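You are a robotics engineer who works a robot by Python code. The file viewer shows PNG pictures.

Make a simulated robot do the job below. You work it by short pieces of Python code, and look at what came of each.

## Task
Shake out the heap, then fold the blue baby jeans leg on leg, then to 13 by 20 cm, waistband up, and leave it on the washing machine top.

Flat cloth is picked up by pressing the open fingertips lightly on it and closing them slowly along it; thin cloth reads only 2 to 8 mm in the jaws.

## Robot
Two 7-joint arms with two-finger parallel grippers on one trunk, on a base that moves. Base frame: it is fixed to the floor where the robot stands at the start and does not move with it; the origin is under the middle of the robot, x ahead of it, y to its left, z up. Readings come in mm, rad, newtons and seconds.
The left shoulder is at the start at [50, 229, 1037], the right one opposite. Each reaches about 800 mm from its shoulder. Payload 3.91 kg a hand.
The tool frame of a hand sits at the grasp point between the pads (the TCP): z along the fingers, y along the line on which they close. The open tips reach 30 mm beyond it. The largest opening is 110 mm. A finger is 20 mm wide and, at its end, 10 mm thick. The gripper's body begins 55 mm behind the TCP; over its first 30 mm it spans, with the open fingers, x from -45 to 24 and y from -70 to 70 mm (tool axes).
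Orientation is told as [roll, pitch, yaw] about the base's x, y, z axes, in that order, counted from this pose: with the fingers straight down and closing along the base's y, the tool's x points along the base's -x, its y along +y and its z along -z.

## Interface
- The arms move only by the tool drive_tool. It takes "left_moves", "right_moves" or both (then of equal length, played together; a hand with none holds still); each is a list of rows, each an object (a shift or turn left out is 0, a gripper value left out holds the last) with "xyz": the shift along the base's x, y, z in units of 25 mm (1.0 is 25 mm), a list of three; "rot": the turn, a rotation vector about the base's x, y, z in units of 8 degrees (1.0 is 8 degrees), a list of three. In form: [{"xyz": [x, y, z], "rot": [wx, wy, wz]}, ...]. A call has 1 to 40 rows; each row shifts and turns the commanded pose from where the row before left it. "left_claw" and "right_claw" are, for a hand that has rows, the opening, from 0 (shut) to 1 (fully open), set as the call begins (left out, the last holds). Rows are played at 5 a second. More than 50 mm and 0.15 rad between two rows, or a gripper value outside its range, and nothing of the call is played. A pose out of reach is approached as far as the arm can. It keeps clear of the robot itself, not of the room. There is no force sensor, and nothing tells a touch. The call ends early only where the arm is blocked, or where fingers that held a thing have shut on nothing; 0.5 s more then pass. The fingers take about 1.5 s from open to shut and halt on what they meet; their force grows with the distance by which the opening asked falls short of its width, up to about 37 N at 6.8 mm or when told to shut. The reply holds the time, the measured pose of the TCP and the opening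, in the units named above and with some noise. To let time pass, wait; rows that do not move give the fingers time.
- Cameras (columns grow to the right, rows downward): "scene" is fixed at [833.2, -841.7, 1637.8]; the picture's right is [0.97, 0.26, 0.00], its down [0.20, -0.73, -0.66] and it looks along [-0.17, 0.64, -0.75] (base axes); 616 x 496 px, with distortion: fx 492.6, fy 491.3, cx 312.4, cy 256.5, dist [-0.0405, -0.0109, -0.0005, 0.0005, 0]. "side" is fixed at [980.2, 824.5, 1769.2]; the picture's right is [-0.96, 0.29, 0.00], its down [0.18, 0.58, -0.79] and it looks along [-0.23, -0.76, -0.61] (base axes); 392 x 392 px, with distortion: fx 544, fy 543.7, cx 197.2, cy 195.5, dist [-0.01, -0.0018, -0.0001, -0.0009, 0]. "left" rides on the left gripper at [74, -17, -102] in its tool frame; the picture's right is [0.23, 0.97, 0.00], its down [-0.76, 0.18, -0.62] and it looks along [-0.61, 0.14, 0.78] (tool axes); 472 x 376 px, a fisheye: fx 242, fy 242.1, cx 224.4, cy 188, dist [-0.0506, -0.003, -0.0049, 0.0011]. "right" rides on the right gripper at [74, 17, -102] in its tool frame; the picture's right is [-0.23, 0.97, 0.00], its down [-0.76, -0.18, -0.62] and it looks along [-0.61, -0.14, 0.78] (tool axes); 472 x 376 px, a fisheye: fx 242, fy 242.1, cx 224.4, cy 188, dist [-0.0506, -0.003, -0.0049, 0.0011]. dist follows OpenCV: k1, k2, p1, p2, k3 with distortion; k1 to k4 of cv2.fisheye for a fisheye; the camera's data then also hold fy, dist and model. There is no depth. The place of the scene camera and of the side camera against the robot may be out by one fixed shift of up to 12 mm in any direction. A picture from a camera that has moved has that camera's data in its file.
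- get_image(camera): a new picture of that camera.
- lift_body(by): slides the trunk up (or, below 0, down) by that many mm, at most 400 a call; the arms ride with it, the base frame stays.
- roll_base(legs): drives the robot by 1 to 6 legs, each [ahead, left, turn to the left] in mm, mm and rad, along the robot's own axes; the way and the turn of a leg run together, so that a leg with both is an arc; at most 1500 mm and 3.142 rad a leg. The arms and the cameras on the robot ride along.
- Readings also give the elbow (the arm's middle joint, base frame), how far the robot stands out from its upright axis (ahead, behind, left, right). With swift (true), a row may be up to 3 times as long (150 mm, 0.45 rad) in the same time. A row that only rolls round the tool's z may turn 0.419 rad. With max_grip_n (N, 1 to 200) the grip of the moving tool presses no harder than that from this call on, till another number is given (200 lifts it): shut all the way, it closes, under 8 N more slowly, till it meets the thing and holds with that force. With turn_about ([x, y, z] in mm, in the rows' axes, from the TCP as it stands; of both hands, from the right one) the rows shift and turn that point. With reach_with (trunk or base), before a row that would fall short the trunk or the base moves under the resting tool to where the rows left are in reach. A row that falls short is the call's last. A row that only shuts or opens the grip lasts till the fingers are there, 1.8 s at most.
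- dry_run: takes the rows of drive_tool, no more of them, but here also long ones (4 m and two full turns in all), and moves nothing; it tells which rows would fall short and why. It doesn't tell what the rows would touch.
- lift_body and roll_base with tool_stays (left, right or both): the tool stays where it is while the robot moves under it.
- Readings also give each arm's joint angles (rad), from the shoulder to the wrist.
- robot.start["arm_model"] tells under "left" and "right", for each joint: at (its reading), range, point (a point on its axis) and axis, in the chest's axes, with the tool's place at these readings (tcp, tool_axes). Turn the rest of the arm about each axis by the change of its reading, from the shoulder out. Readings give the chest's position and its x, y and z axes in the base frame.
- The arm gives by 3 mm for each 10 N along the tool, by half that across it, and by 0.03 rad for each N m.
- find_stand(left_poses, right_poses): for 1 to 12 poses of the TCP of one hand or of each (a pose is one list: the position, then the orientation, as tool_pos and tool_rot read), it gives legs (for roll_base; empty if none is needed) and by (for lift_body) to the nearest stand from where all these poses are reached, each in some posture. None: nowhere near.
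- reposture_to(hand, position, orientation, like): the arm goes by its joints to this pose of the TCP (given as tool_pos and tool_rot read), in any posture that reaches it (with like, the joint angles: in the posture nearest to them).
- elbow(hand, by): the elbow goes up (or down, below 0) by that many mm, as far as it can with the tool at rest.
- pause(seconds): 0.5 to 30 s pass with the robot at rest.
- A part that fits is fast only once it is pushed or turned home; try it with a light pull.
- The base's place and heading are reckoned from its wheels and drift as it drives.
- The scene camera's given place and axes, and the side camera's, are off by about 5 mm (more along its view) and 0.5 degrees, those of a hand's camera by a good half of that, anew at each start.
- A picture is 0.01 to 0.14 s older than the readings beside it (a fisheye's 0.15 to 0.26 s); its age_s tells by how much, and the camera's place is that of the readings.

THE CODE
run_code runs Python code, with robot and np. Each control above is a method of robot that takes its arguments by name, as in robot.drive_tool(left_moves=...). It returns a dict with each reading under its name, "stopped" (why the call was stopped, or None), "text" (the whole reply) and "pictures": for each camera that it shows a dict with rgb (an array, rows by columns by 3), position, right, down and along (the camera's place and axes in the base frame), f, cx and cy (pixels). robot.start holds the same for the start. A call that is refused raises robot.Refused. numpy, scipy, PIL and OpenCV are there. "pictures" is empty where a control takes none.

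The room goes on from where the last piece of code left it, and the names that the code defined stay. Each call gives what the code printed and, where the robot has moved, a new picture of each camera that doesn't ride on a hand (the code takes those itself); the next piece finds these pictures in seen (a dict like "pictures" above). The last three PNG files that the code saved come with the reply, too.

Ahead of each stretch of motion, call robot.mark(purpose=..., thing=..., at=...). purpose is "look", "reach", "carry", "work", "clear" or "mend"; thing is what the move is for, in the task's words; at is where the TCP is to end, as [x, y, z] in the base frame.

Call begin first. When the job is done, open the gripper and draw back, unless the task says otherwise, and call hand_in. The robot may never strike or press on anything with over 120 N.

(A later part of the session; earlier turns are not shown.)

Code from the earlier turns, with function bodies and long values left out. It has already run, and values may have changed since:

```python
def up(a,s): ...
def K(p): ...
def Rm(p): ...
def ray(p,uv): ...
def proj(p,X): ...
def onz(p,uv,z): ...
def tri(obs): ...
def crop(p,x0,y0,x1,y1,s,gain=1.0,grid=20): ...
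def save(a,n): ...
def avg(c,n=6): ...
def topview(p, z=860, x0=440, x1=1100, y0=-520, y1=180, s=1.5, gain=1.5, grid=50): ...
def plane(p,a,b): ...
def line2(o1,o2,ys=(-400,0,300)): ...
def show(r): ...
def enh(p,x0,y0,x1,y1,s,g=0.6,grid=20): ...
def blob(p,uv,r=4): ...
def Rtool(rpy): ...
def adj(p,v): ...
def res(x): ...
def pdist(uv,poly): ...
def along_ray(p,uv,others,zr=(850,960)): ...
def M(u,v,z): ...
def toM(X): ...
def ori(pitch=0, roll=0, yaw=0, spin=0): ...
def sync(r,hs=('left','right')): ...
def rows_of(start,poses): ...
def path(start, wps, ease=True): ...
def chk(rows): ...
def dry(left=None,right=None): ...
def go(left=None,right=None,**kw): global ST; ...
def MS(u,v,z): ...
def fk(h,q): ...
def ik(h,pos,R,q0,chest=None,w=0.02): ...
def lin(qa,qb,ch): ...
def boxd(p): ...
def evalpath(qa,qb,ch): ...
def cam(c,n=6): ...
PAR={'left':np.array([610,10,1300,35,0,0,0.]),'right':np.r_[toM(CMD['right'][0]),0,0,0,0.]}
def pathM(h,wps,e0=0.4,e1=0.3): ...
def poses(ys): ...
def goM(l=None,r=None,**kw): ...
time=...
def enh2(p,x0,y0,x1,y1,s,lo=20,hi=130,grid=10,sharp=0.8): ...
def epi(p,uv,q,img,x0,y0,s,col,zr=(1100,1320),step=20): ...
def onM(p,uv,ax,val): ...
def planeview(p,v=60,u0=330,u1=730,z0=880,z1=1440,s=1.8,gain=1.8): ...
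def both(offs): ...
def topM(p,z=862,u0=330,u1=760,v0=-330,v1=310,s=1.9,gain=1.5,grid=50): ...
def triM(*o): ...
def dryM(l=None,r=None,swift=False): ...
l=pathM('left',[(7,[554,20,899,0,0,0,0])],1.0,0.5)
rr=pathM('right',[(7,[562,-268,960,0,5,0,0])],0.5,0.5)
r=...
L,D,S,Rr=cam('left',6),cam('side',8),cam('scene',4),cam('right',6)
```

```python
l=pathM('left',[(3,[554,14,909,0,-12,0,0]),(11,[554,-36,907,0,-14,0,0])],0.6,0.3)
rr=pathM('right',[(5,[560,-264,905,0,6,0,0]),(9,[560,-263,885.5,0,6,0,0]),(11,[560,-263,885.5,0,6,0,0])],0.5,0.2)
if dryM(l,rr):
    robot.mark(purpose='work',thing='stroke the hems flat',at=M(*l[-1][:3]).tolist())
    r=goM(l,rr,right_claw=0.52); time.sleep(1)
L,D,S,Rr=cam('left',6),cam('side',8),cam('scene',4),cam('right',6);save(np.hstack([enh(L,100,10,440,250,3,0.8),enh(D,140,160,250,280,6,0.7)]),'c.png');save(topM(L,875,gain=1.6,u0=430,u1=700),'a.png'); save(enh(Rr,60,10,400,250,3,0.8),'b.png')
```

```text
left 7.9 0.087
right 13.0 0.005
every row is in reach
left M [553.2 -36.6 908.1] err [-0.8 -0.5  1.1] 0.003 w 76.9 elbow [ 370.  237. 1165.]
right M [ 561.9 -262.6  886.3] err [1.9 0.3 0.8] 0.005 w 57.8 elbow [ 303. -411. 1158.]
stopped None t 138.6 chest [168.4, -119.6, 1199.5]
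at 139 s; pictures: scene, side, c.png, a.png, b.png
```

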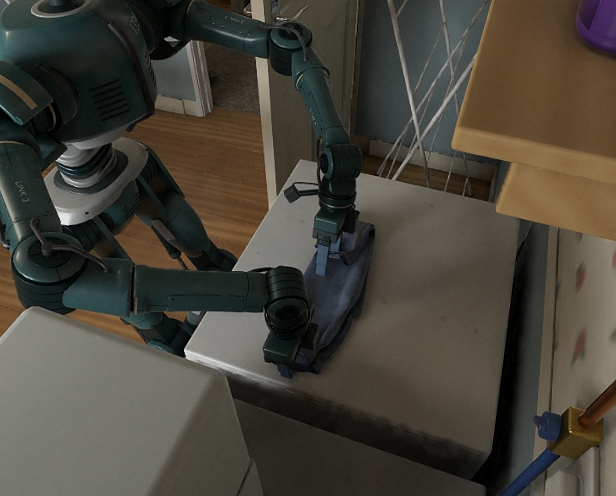

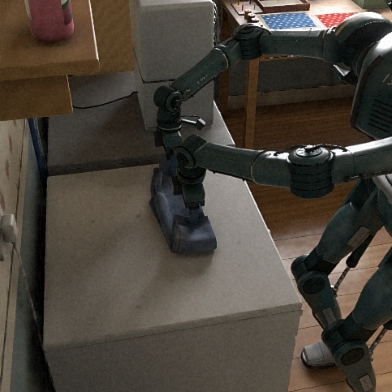

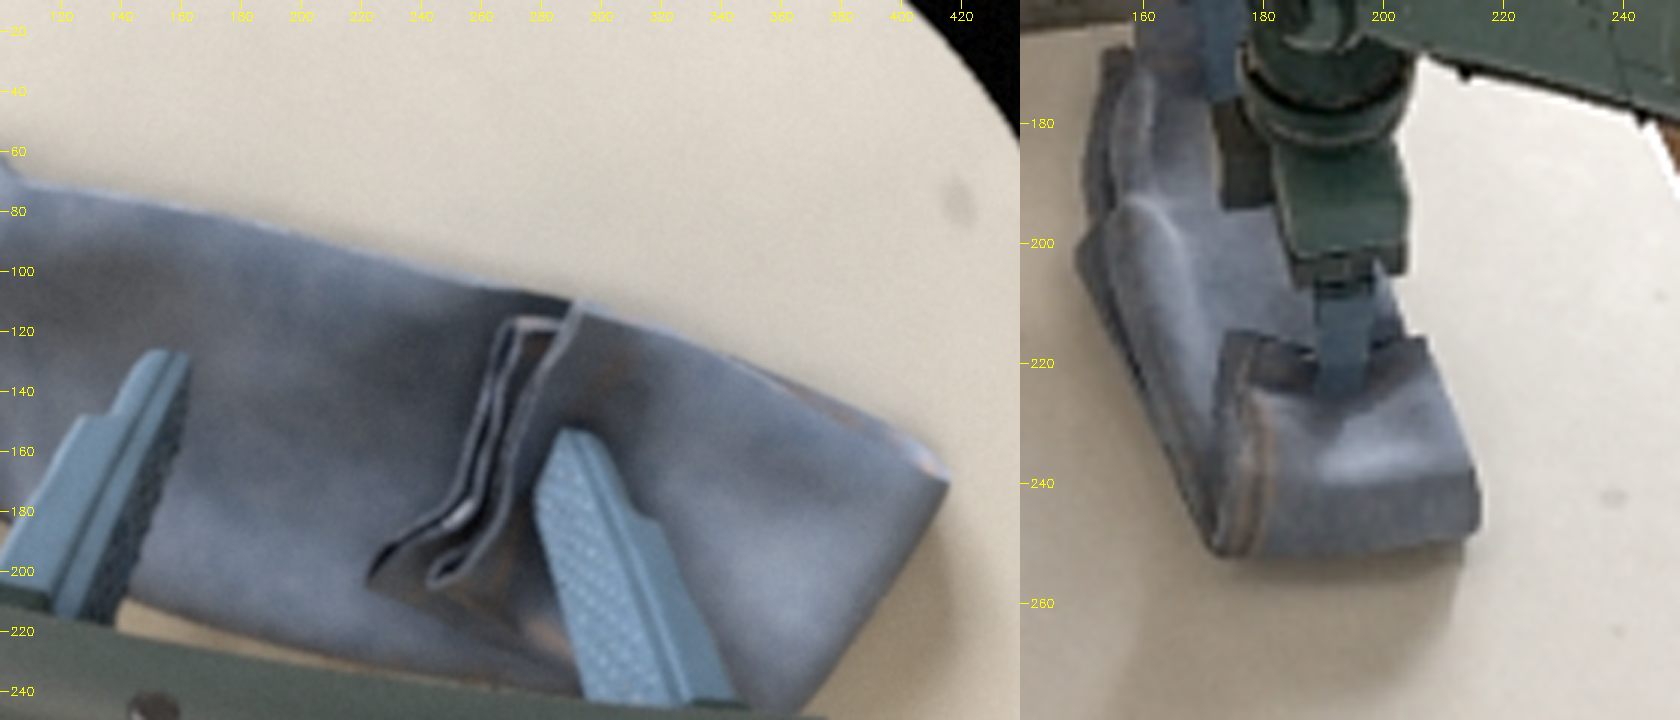

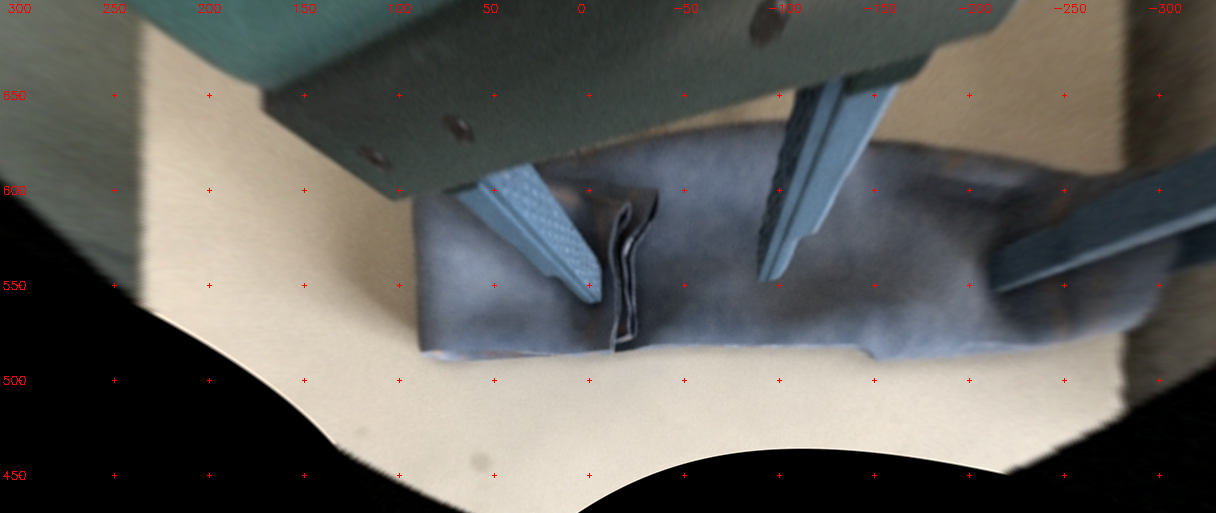

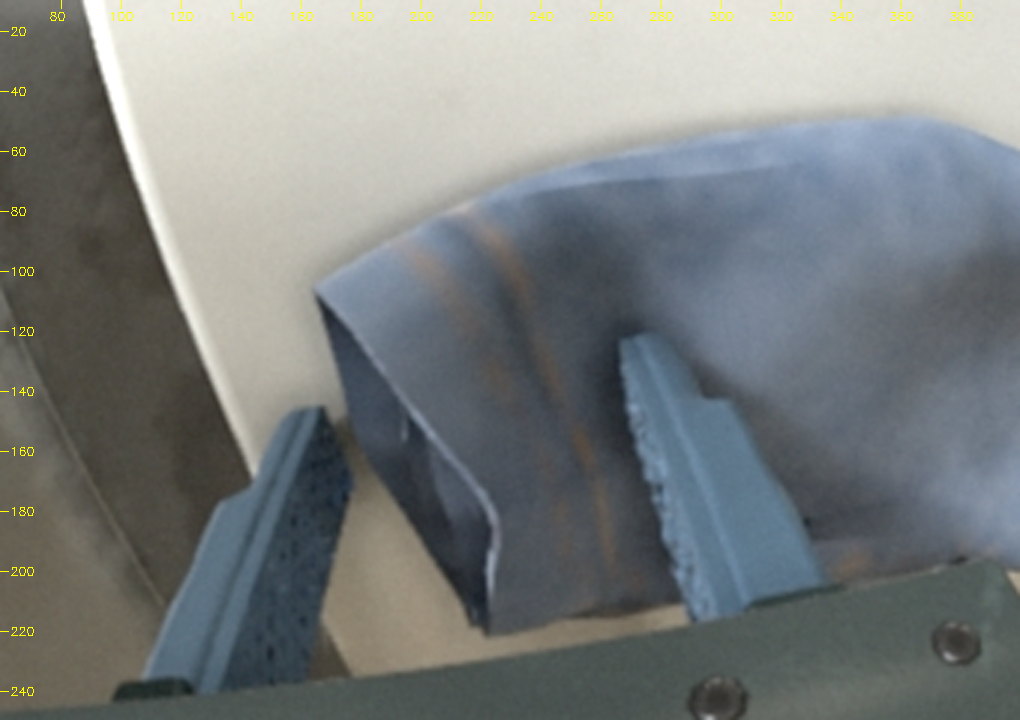

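```python
l=pathM('left',[(4,[553,-34,950,0,-13,0,0]),(14,[535,170,1030,0,-12,0,0])],0.5,0.4)
rr=[np.array([560,v,z,0,6,0,0.]) for v,z in [(-256,885),(-249,885),(-243,885.5),(-240,886)]+[(-240,886)]*10]
if dryM(l,rr):
    robot.mark(purpose='reach',thing='waistband of the jeans',at=M(*rr[-1][:3]).tolist())
    r=goM(l,rr,right_claw=0.0); time.sleep(1.5)
L,D,S,Rr=cam('left',6),cam('side',8),cam('scene',4),cam('right',6);save(np.hstack([enh(S,260,190,400,390,4,0.8),enh(D,130,140,250,280,5.715,0.7)[:800]]),'c.png');save(topM(L,875,gain=1.6,u0=430,u1=700),'a.png'); save(enh(Rr,60,10,400,250,3,0.8),'b.png')
```

```text
left 28.7 0.005
right 7.0 0.0
every row is in reach
left M [ 533.4  169.3 1030.9] err [-1.7 -0.5  0.9] 0.005 w 76.9 elbow [ 315.  415. 1234.]
right M [ 562.  -239.7  887.5] err [2.  0.1 1.5] 0.004 w 10.9 elbow [ 311. -402. 1161.]
stopped None t 141.7 chest [168.6, -119.7, 1197.5]
at 142 s; pictures: scene, side, c.png, a.png, b.png
```

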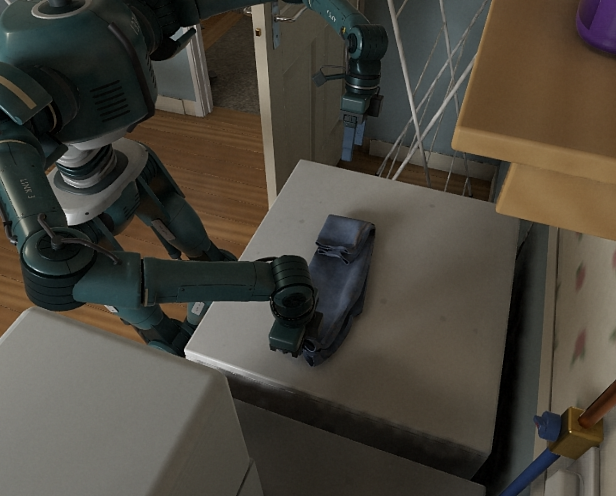

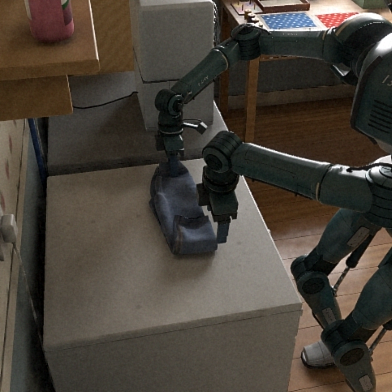

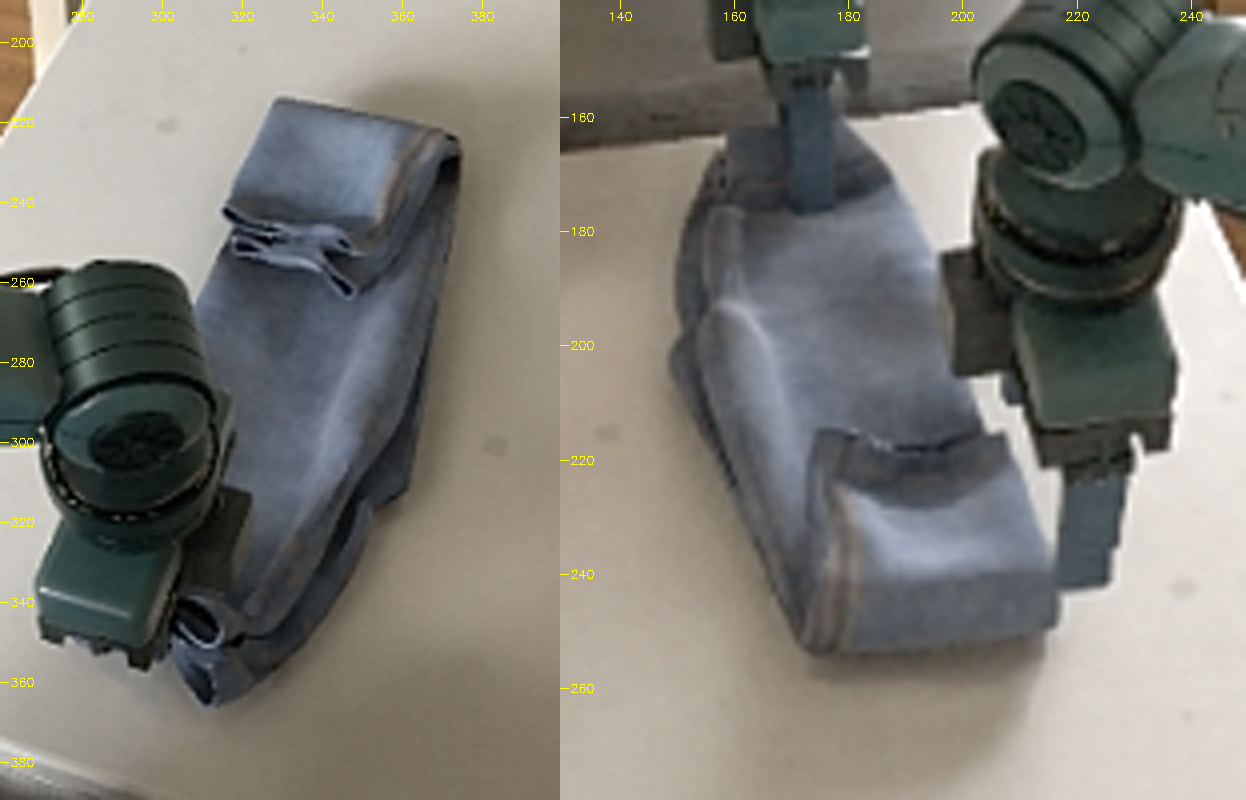

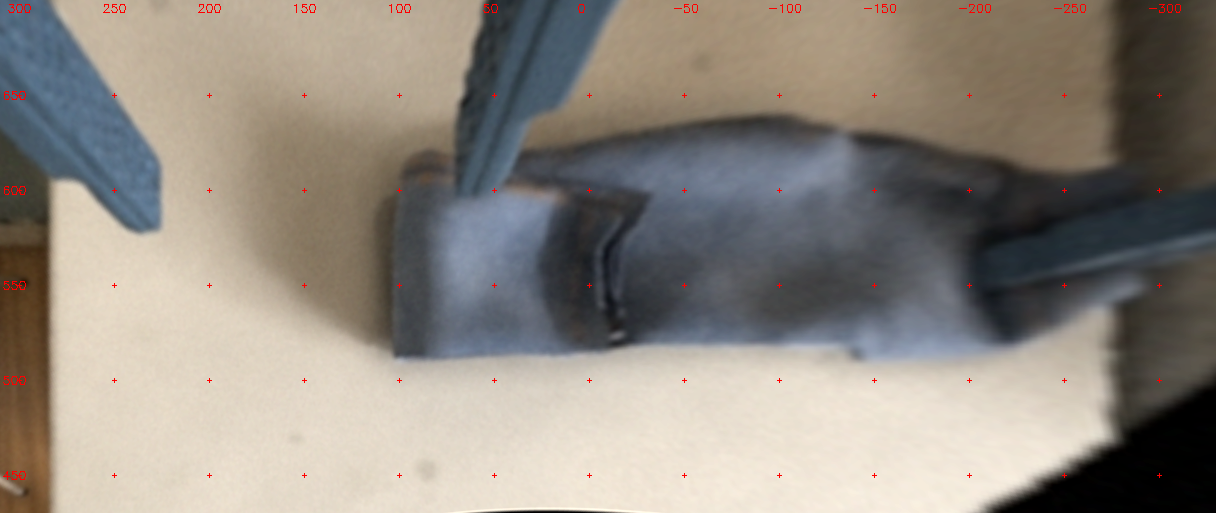

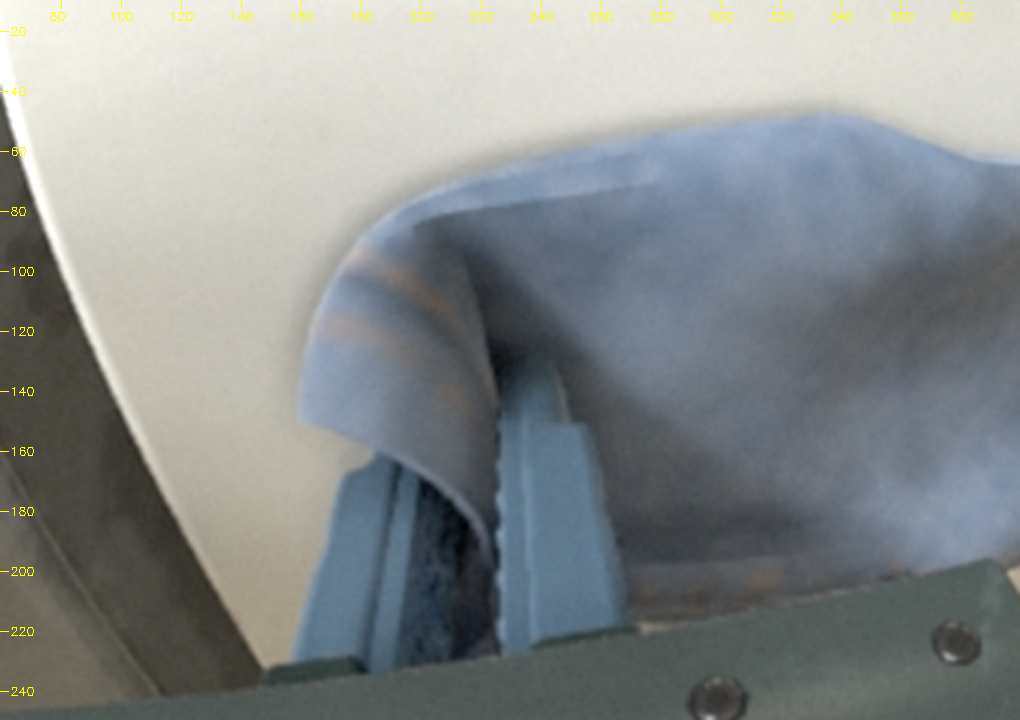

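```python
print(triM((S,(329,214)),(D,(215,238))),triM((S,(371,223)),(D,(177,243))))
rr=pathM('right',[(5,[560,-222,942,0,10,0,0]),(10,[560,-168,998,0,6,0,0]),(14,[560,-105,1018,0,-1,0,0])],0.4,0.8)
l=pathM('left',[(14,[480,290,1060,0,-15,0,0])],0.5,0.4)
dryM(l+[l[-1]]*2,rr+[np.array([560,-25,990,0,-10,0,0.]),np.array([560,30,930,0,-15,0,0.])])
if dryM(l,rr):
    robot.mark(purpose='work',thing='fold the waist over, waistband up',at=M(560,30,930).tolist())
    r=goM(l,rr)
L,D,S,Rr=cam('left',4),cam('side',8),cam('scene',4),cam('right',4);save(np.hstack([enh(S,260,170,400,370,4,0.8),enh(D,130,130,250,270,5.715,0.7)[:800]]),'c.png'); save(enh(Rr,60,10,400,250,3,0.8),'b.png')
```

```text
(array([513.,  81., 890.]), [0.1, 0.1]) (array([606.,  83., 893.]), [0.9, 0.9])
left 12.3 0.005
right 84.8 0.157
every row is in reach
left 12.3 0.005
right 17.4 0.034
every row is in reach
left M [ 478.8  289.3 1060.2] err [-1.2 -0.6  0.2] 0.002 w 76.9 elbow [ 225.  501. 1232.]
right M [ 561.8 -104.  1017.9] err [ 1.9  0.8 -0.1] 0.005 w 10.6 elbow [ 356. -318. 1225.]
stopped None t 145.0 chest [168.9, -119.9, 1197.7]
at 145 s; pictures: scene, side, c.png, b.png
```

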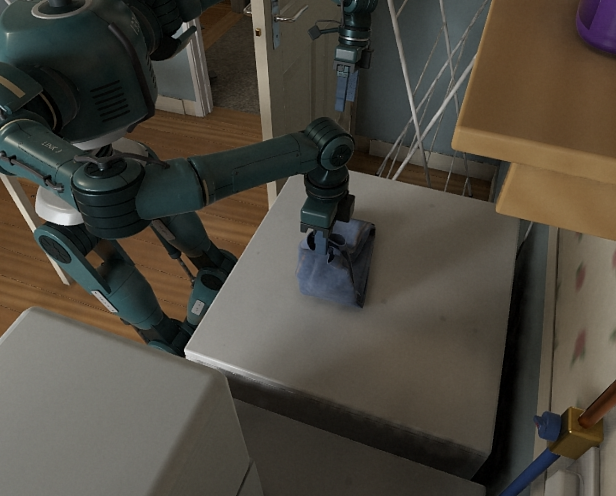

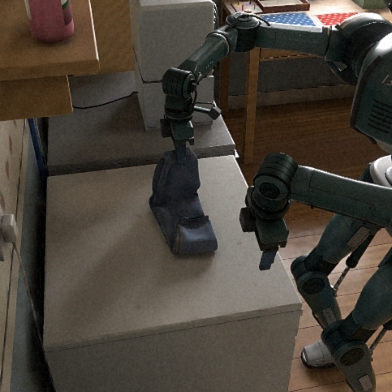

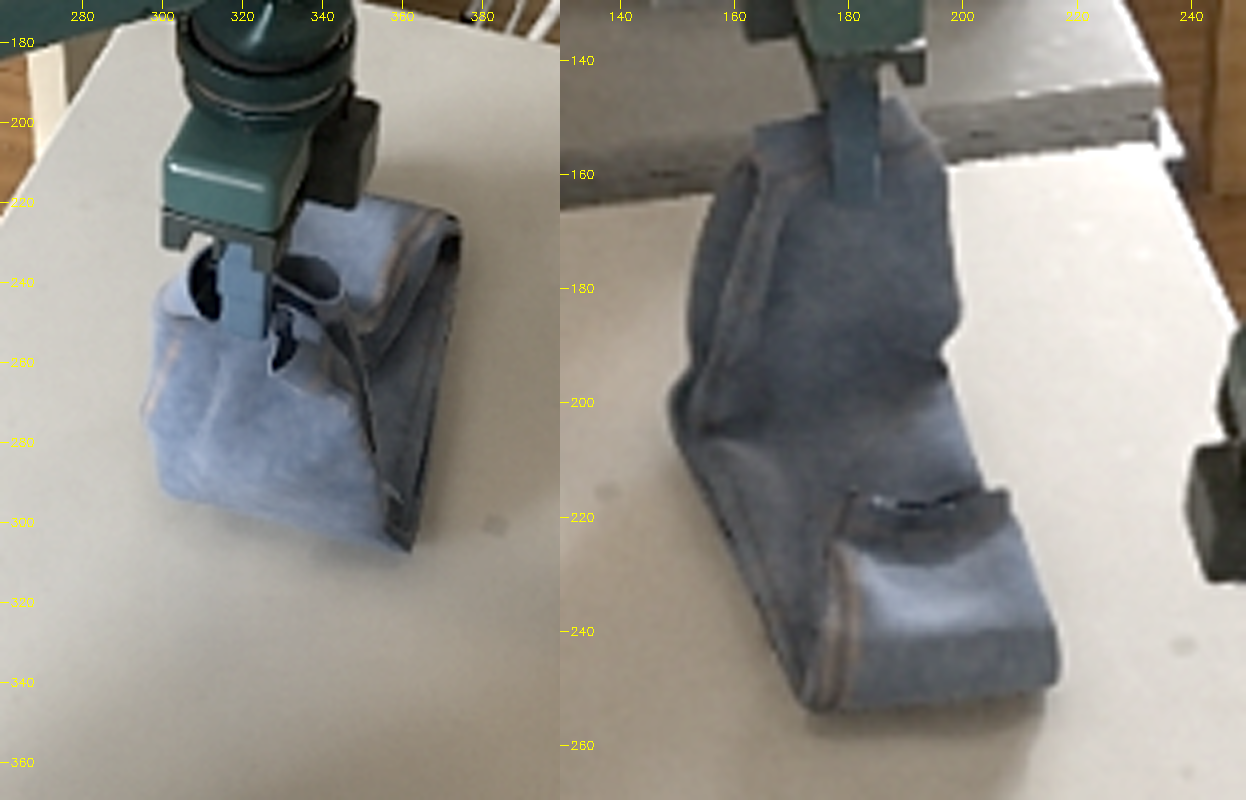

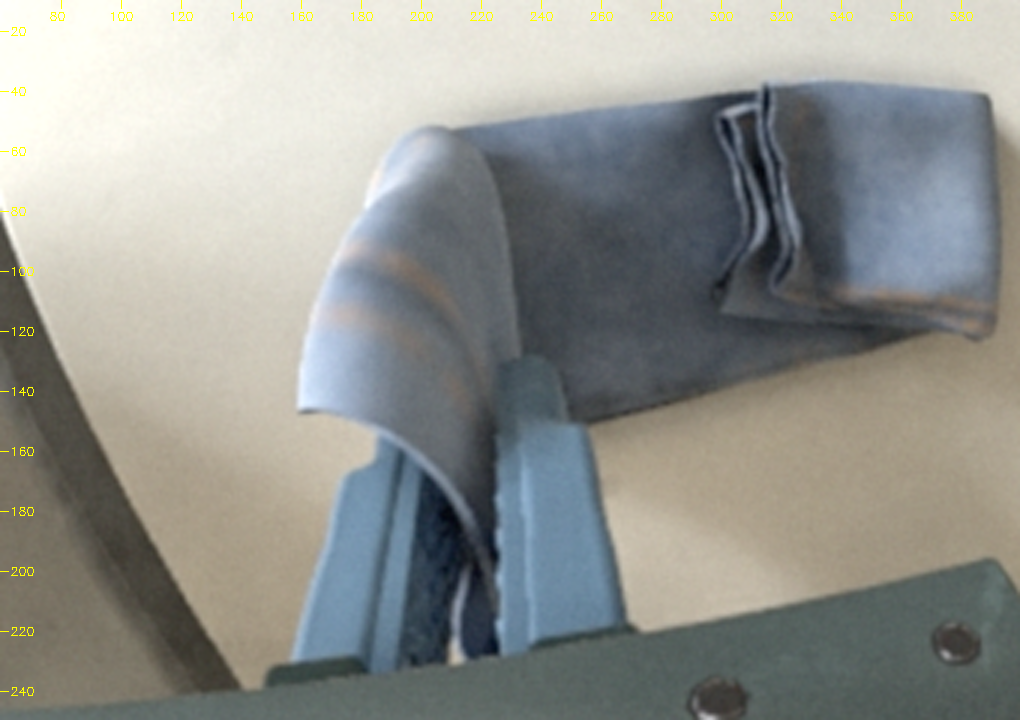

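```python
print(PAR)
import inspect
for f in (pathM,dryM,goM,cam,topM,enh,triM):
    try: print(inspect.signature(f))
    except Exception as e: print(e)
ps=cam('scene',4); pd=cam('side',4); pl=cam('left',4); pr=cam('right',4)
save(enh(ps,150,150,616,496,2,1.0),'a.png')
save(enh(pd,0,0,392,392,2.5,1.0),'b.png')
save(np.hstack([enh(pl,0,0,472,376,2,1.0),enh(pr,0,0,472,376,2,1.0)]),'c.png')
```

```text
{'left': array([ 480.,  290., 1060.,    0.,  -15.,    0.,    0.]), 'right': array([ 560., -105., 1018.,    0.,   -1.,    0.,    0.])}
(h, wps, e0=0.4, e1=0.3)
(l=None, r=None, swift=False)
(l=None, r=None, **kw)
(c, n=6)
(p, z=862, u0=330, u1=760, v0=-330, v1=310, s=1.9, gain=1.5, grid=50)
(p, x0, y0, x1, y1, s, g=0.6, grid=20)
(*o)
at 145 s; pictures: a.png, b.png, c.png
```

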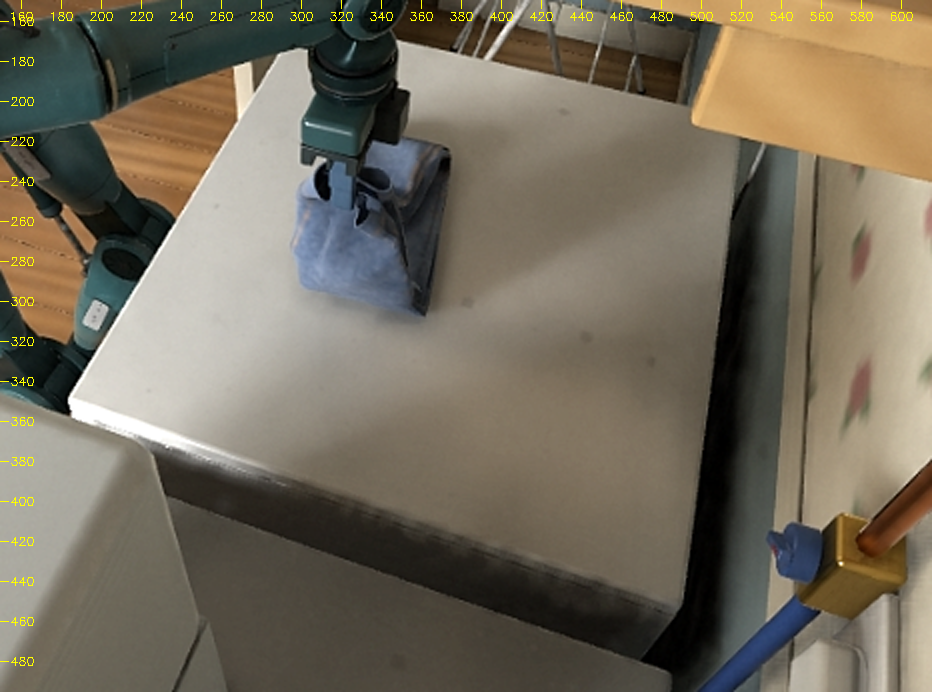

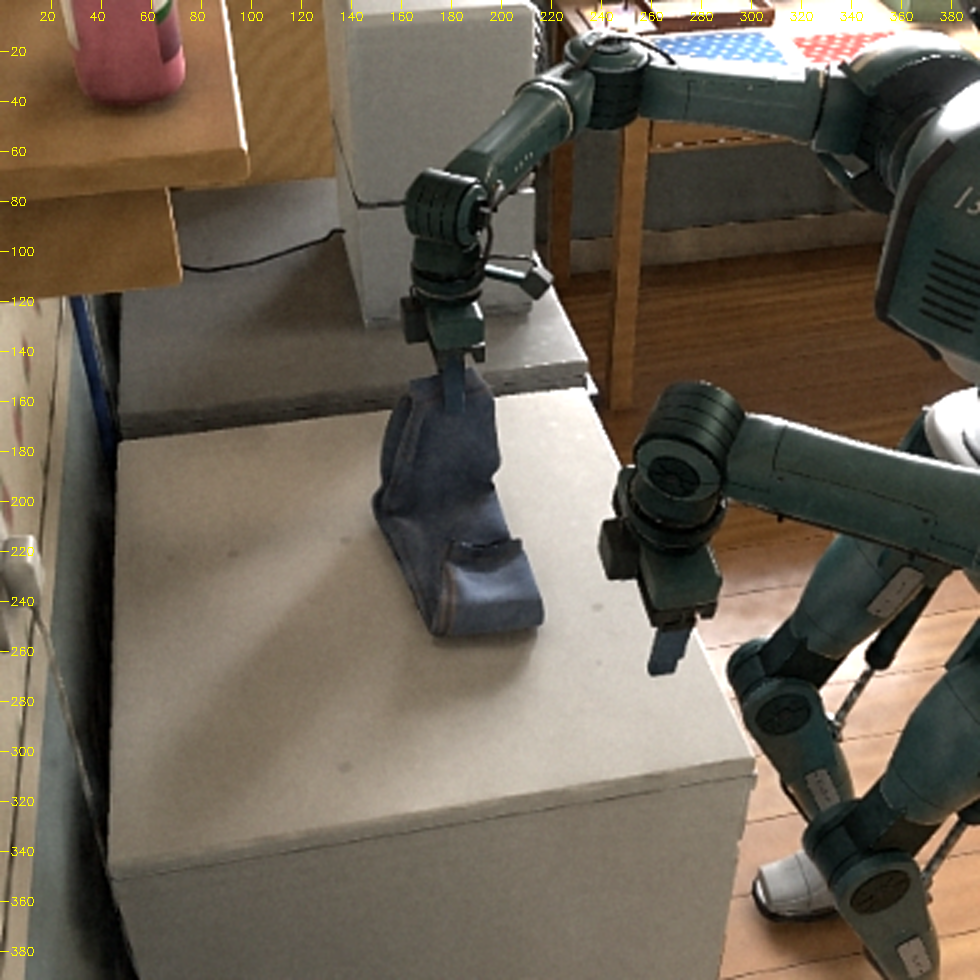

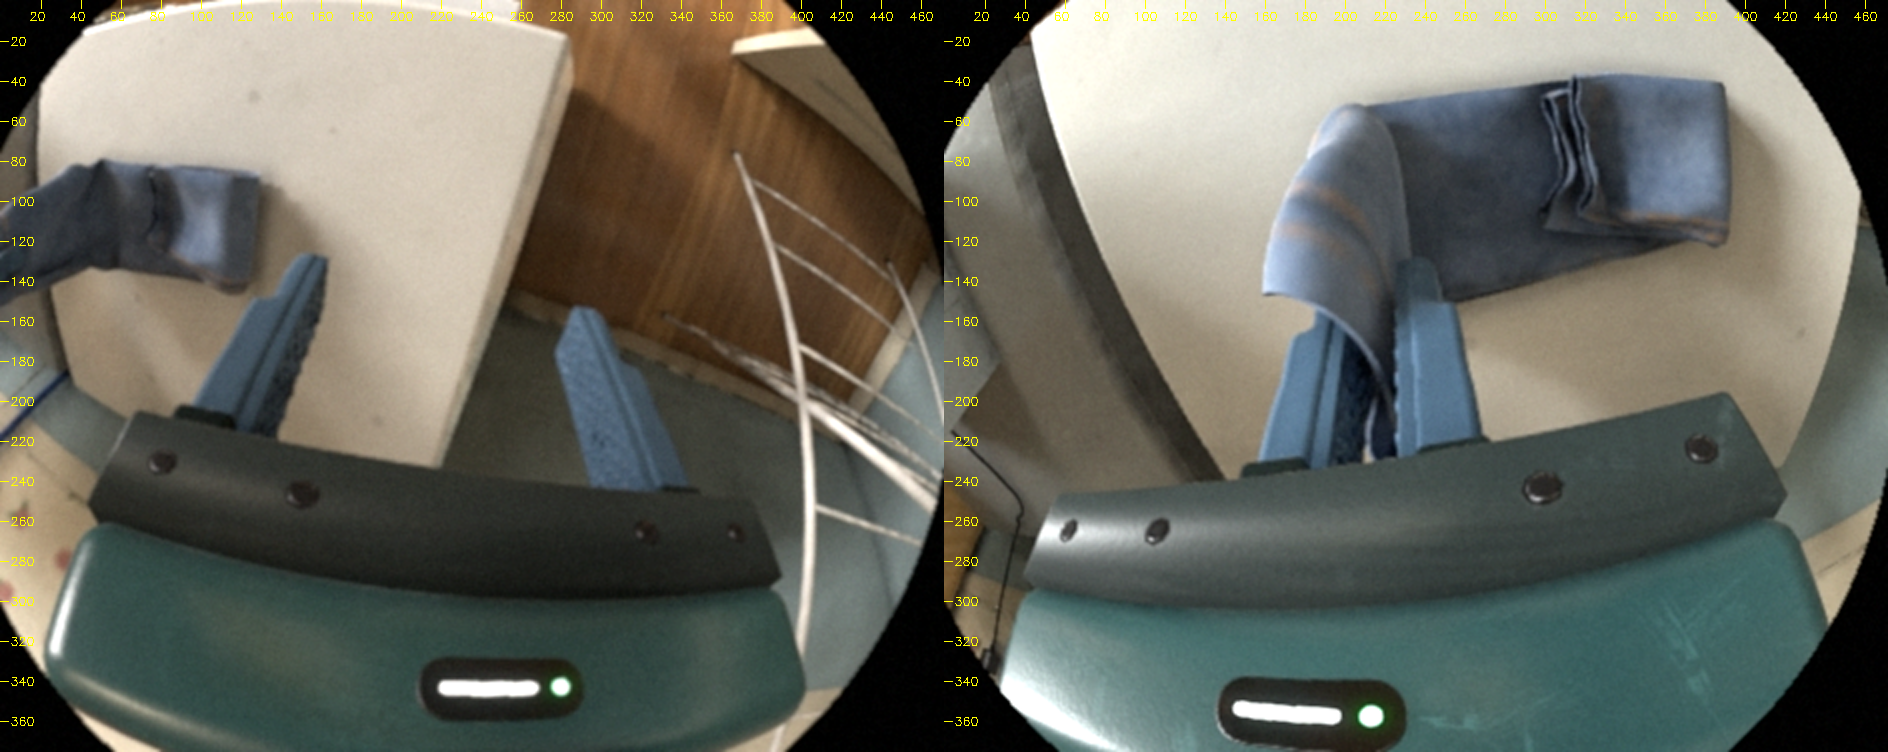

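```python
save(topM(ps,862,u0=430,u1=720,v0=-220,v1=200,s=2.6),'a.png')
save(topM(pd,862,u0=430,u1=720,v0=-220,v1=200,s=2.6),'b.png')
save(np.hstack([enh(ps,270,190,400,330,6,0.7),enh(pd,130,130,260,270,6,0.7)]),'c.png')
```

```text
at 145 s; pictures: a.png, b.png, c.png
```

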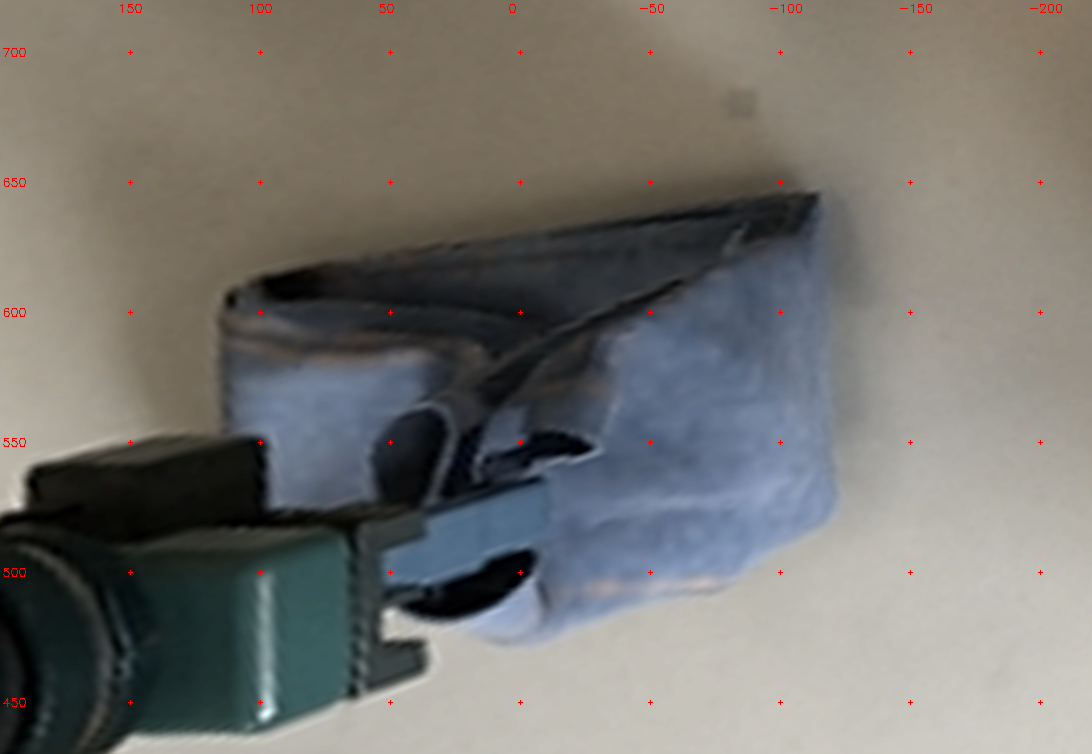

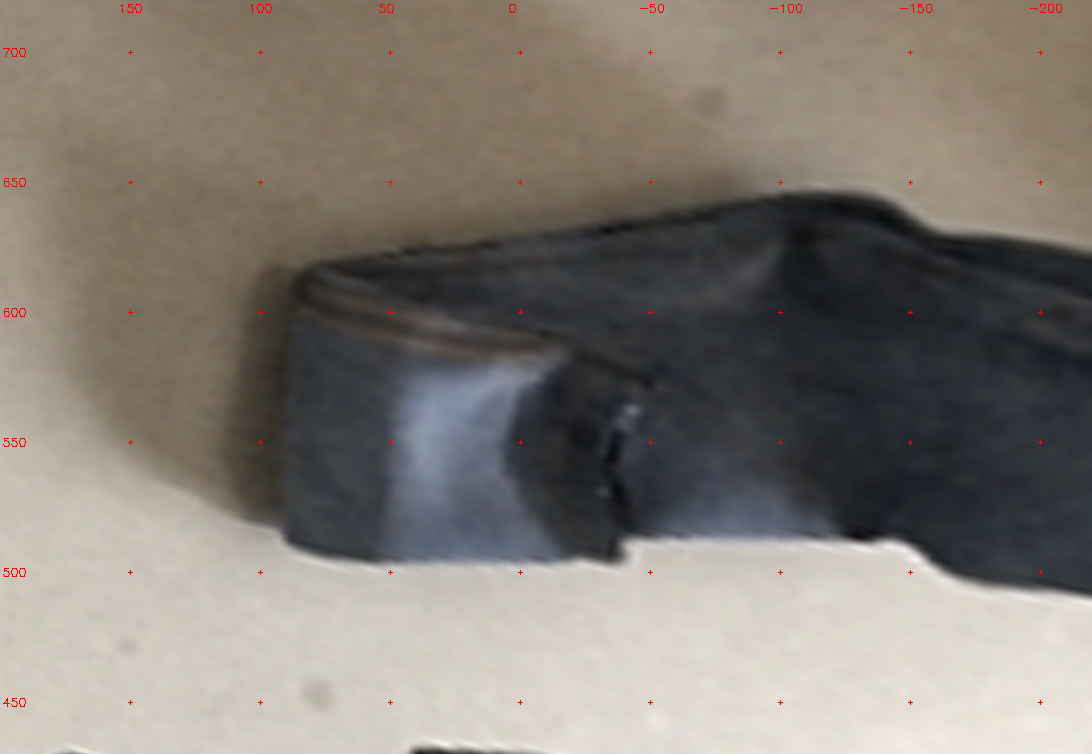

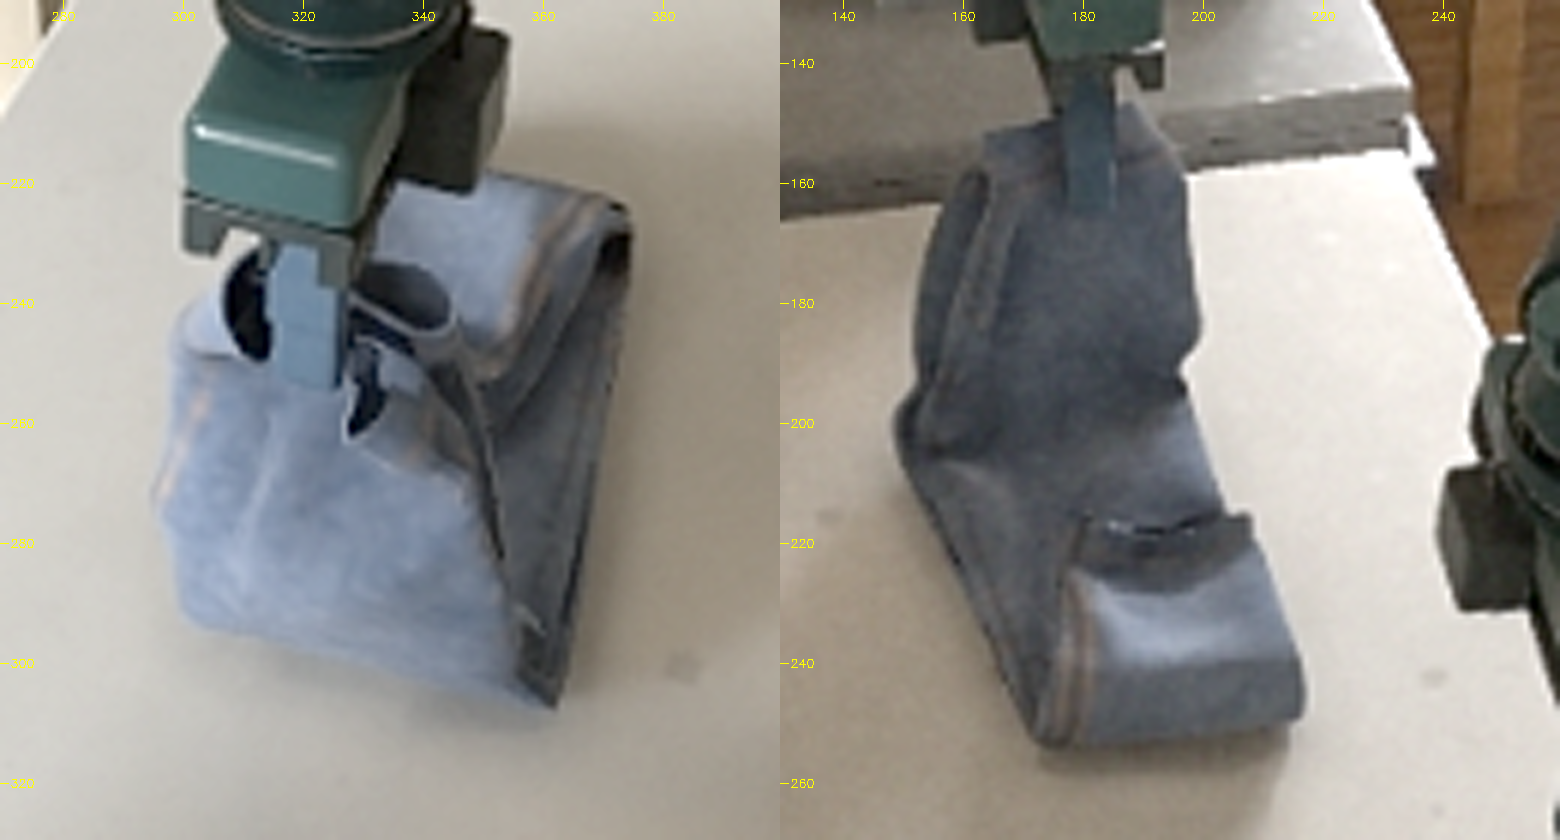

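```python
robot.mark(purpose='work',thing='fold the waist over, waistband up',at=M(562,34,935).tolist())
r=pathM('right',[(5,[561,-25,992,0,-10,0,0]),(10,[562,34,938,0,-16,0,0])])
if dryM(None,r):
    goM(None,r)
ps=cam('scene',4); pd=cam('side',4); pl=cam('left',4); pr=cam('right',4)
save(topM(ps,868,u0=430,u1=720,v0=-220,v1=200,s=2.6),'a.png')
save(np.hstack([enh(ps,270,170,400,310,6,0.7),enh(pd,130,150,260,290,6,0.7)]),'b.png')
save(np.hstack([enh(pl,0,0,472,376,2,0.8),enh(pr,0,0,472,376,2,0.8)]),'c.png')
```

```text
right 19.8 0.037
every row is in reach
right M [563.8  34.5 938.9] err [1.8 0.4 0.9] 0.007 w 10.6 elbow [ 357. -125. 1176.]
stopped None t 147.5 chest [168.9, -119.6, 1197.8]
at 148 s; pictures: scene, side, a.png, b.png, c.png
```

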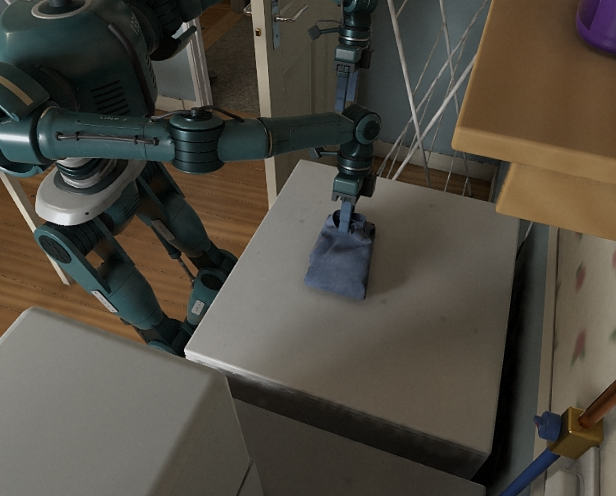

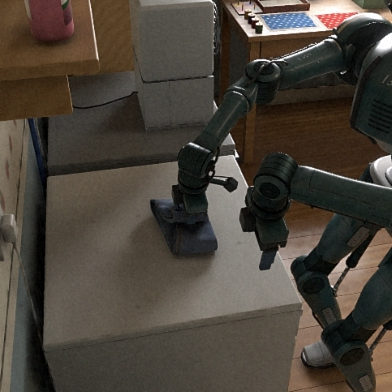

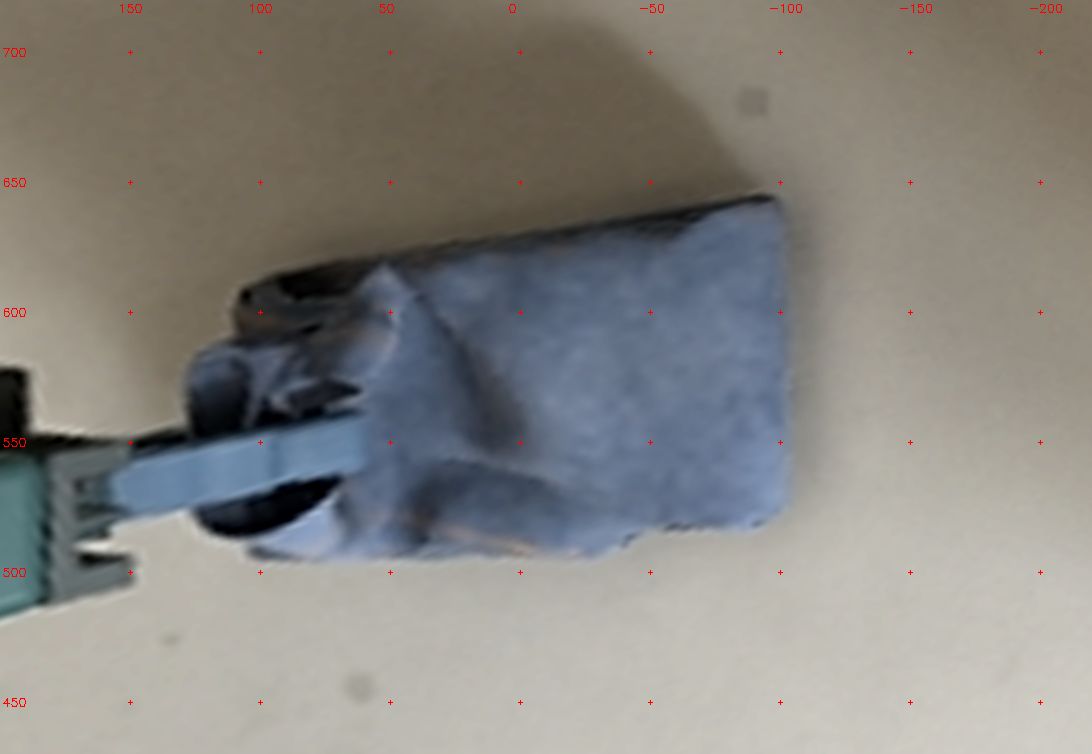

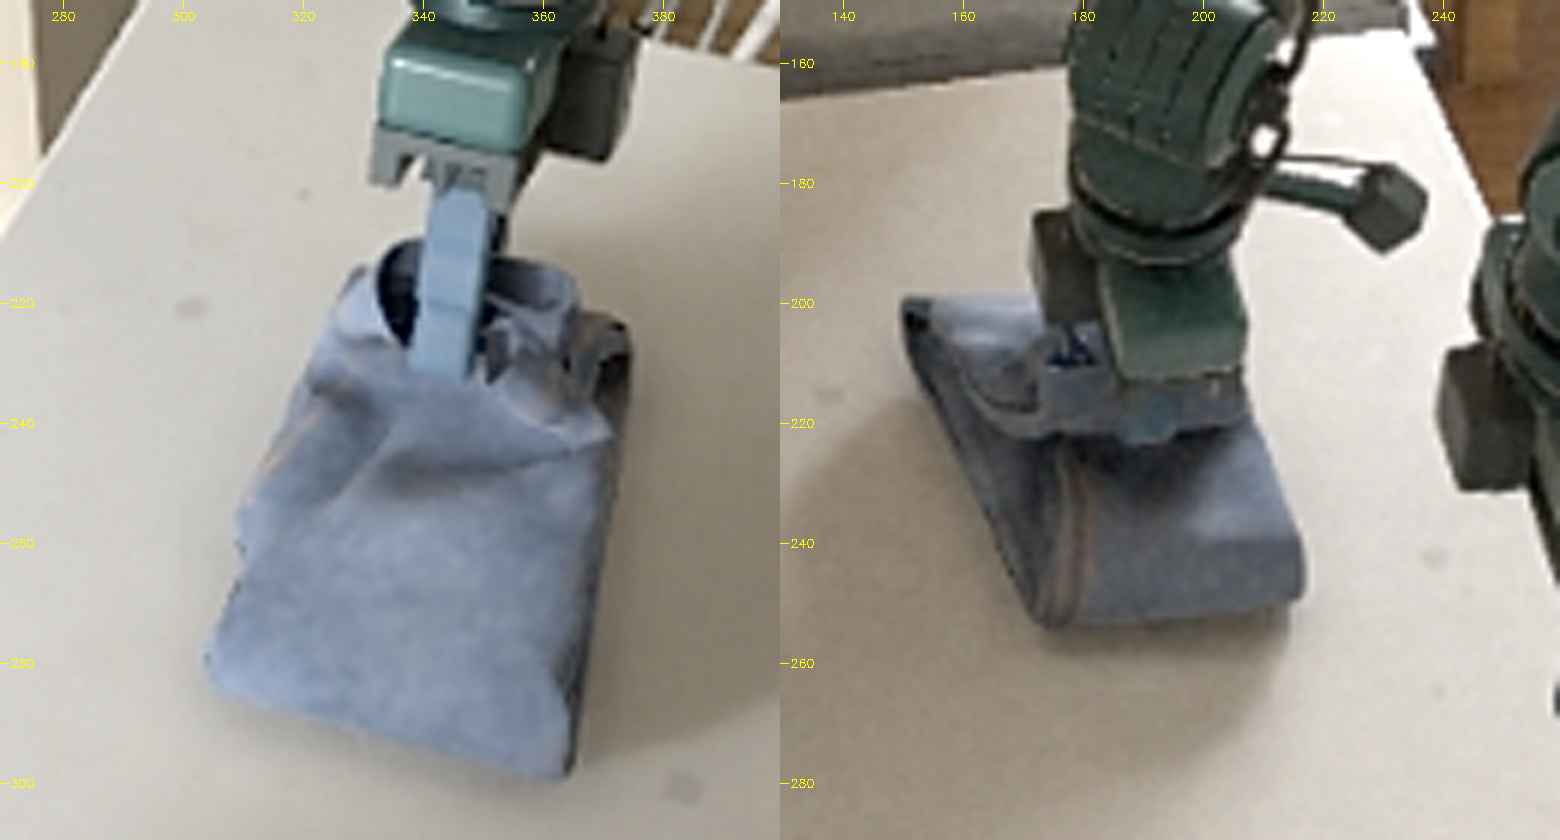

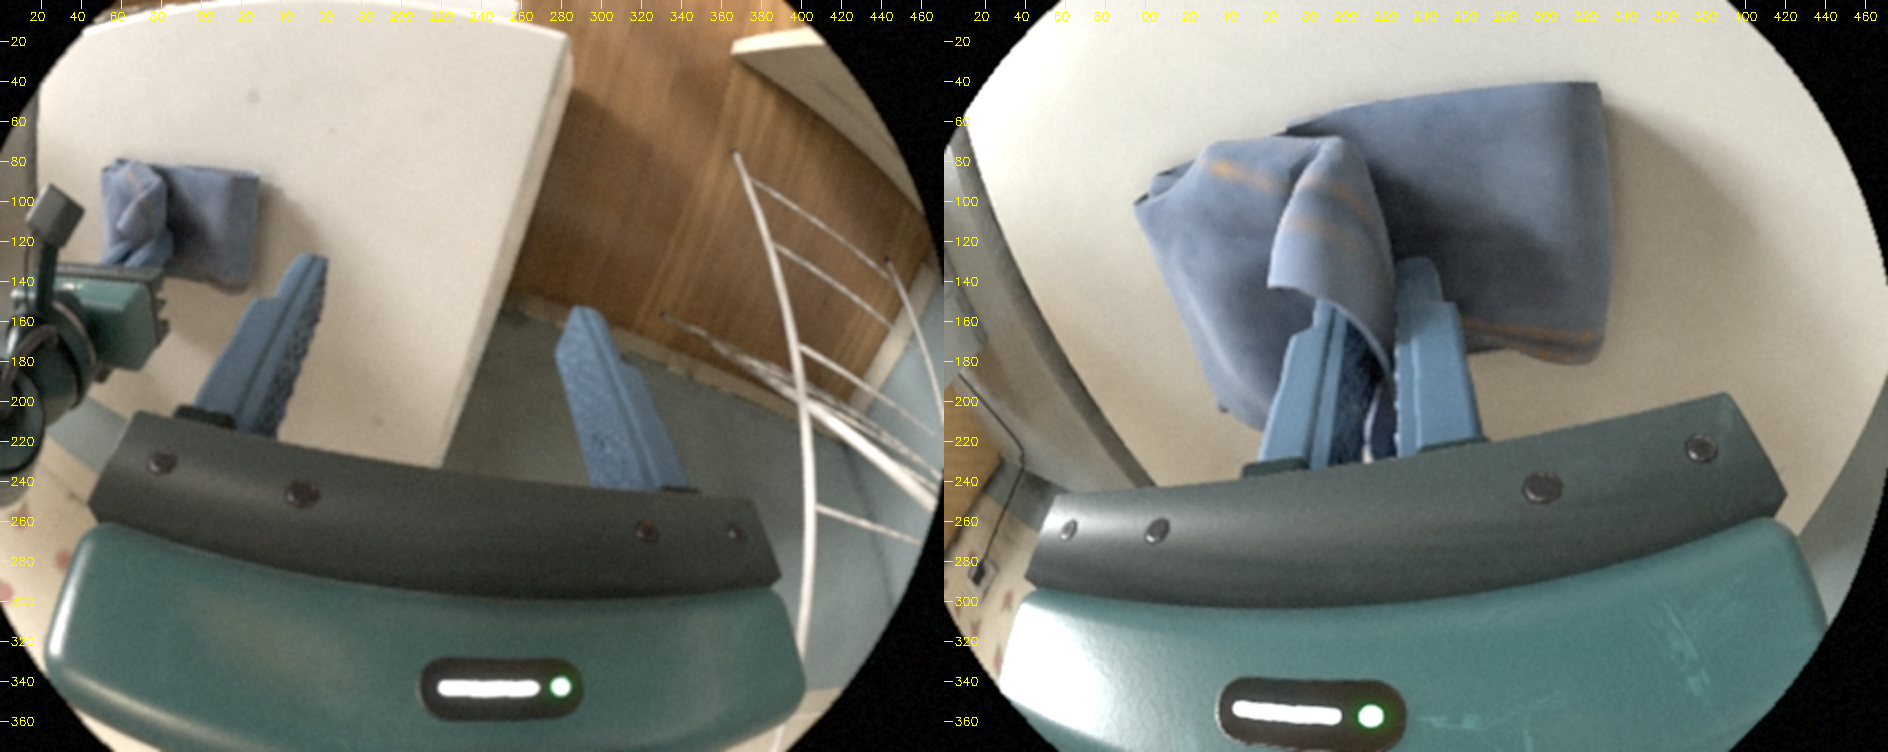

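```python
def tcp_for(vt,zt,roll,w):
    a=np.radians(roll)
    return vt-30*np.sin(a)+w/2*np.cos(a), zt+30*np.cos(a)+w/2*np.sin(a)
robot.mark(purpose='work',thing='fold the waist over, waistband up',at=M(562,46,934).tolist())
r=pathM('right',[(3,[562,46,934,0,-16,0,0])])
if dryM(None,r): goM(None,r)
v,z=tcp_for(50,903,8,62); print(v,z)
robot.mark(purpose='work',thing='lay the waistband flat on the pack',at=M(562,v,z).tolist())
r=pathM('right',[(6,[562,v,z,0,8,0,0])])
if dryM(None,r): goM(None,r,right_claw=62/110)
ps=cam('scene',4); pd=cam('side',4); pl=cam('left',4); pr=cam('right',4)
save(topM(ps,868,u0=430,u1=720,v0=-220,v1=200,s=2.6),'a.png')
save(np.hstack([enh(ps,270,170,400,310,6,0.7),enh(pd,130,150,260,290,6,0.7)]),'b.png')
save(np.hstack([enh(pl,0,0,472,376,2,0.8),enh(pr,0,0,472,376,2,0.8)]),'c.png')
```

```text
right 5.4 0.0
every row is in reach
right M [563.5  46.  934. ] err [ 1.5 -0.1  0. ] 0.006 w 10.6 elbow [ 350. -106. 1170.]
stopped None t 148.6 chest [168.9, -119.9, 1197.7]
76.52311710218672 937.0224081920092
right 6.6 0.091
every row is in reach
right M [563.9  77.6 937.3] err [2.  0.9 0.3] 0.007 w 62.4 elbow [ 368. -172. 1166.]
stopped None t 150.3 chest [168.9, -119.7, 1197.7]
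at 150 s; pictures: scene, side, a.png, b.png, c.png
```

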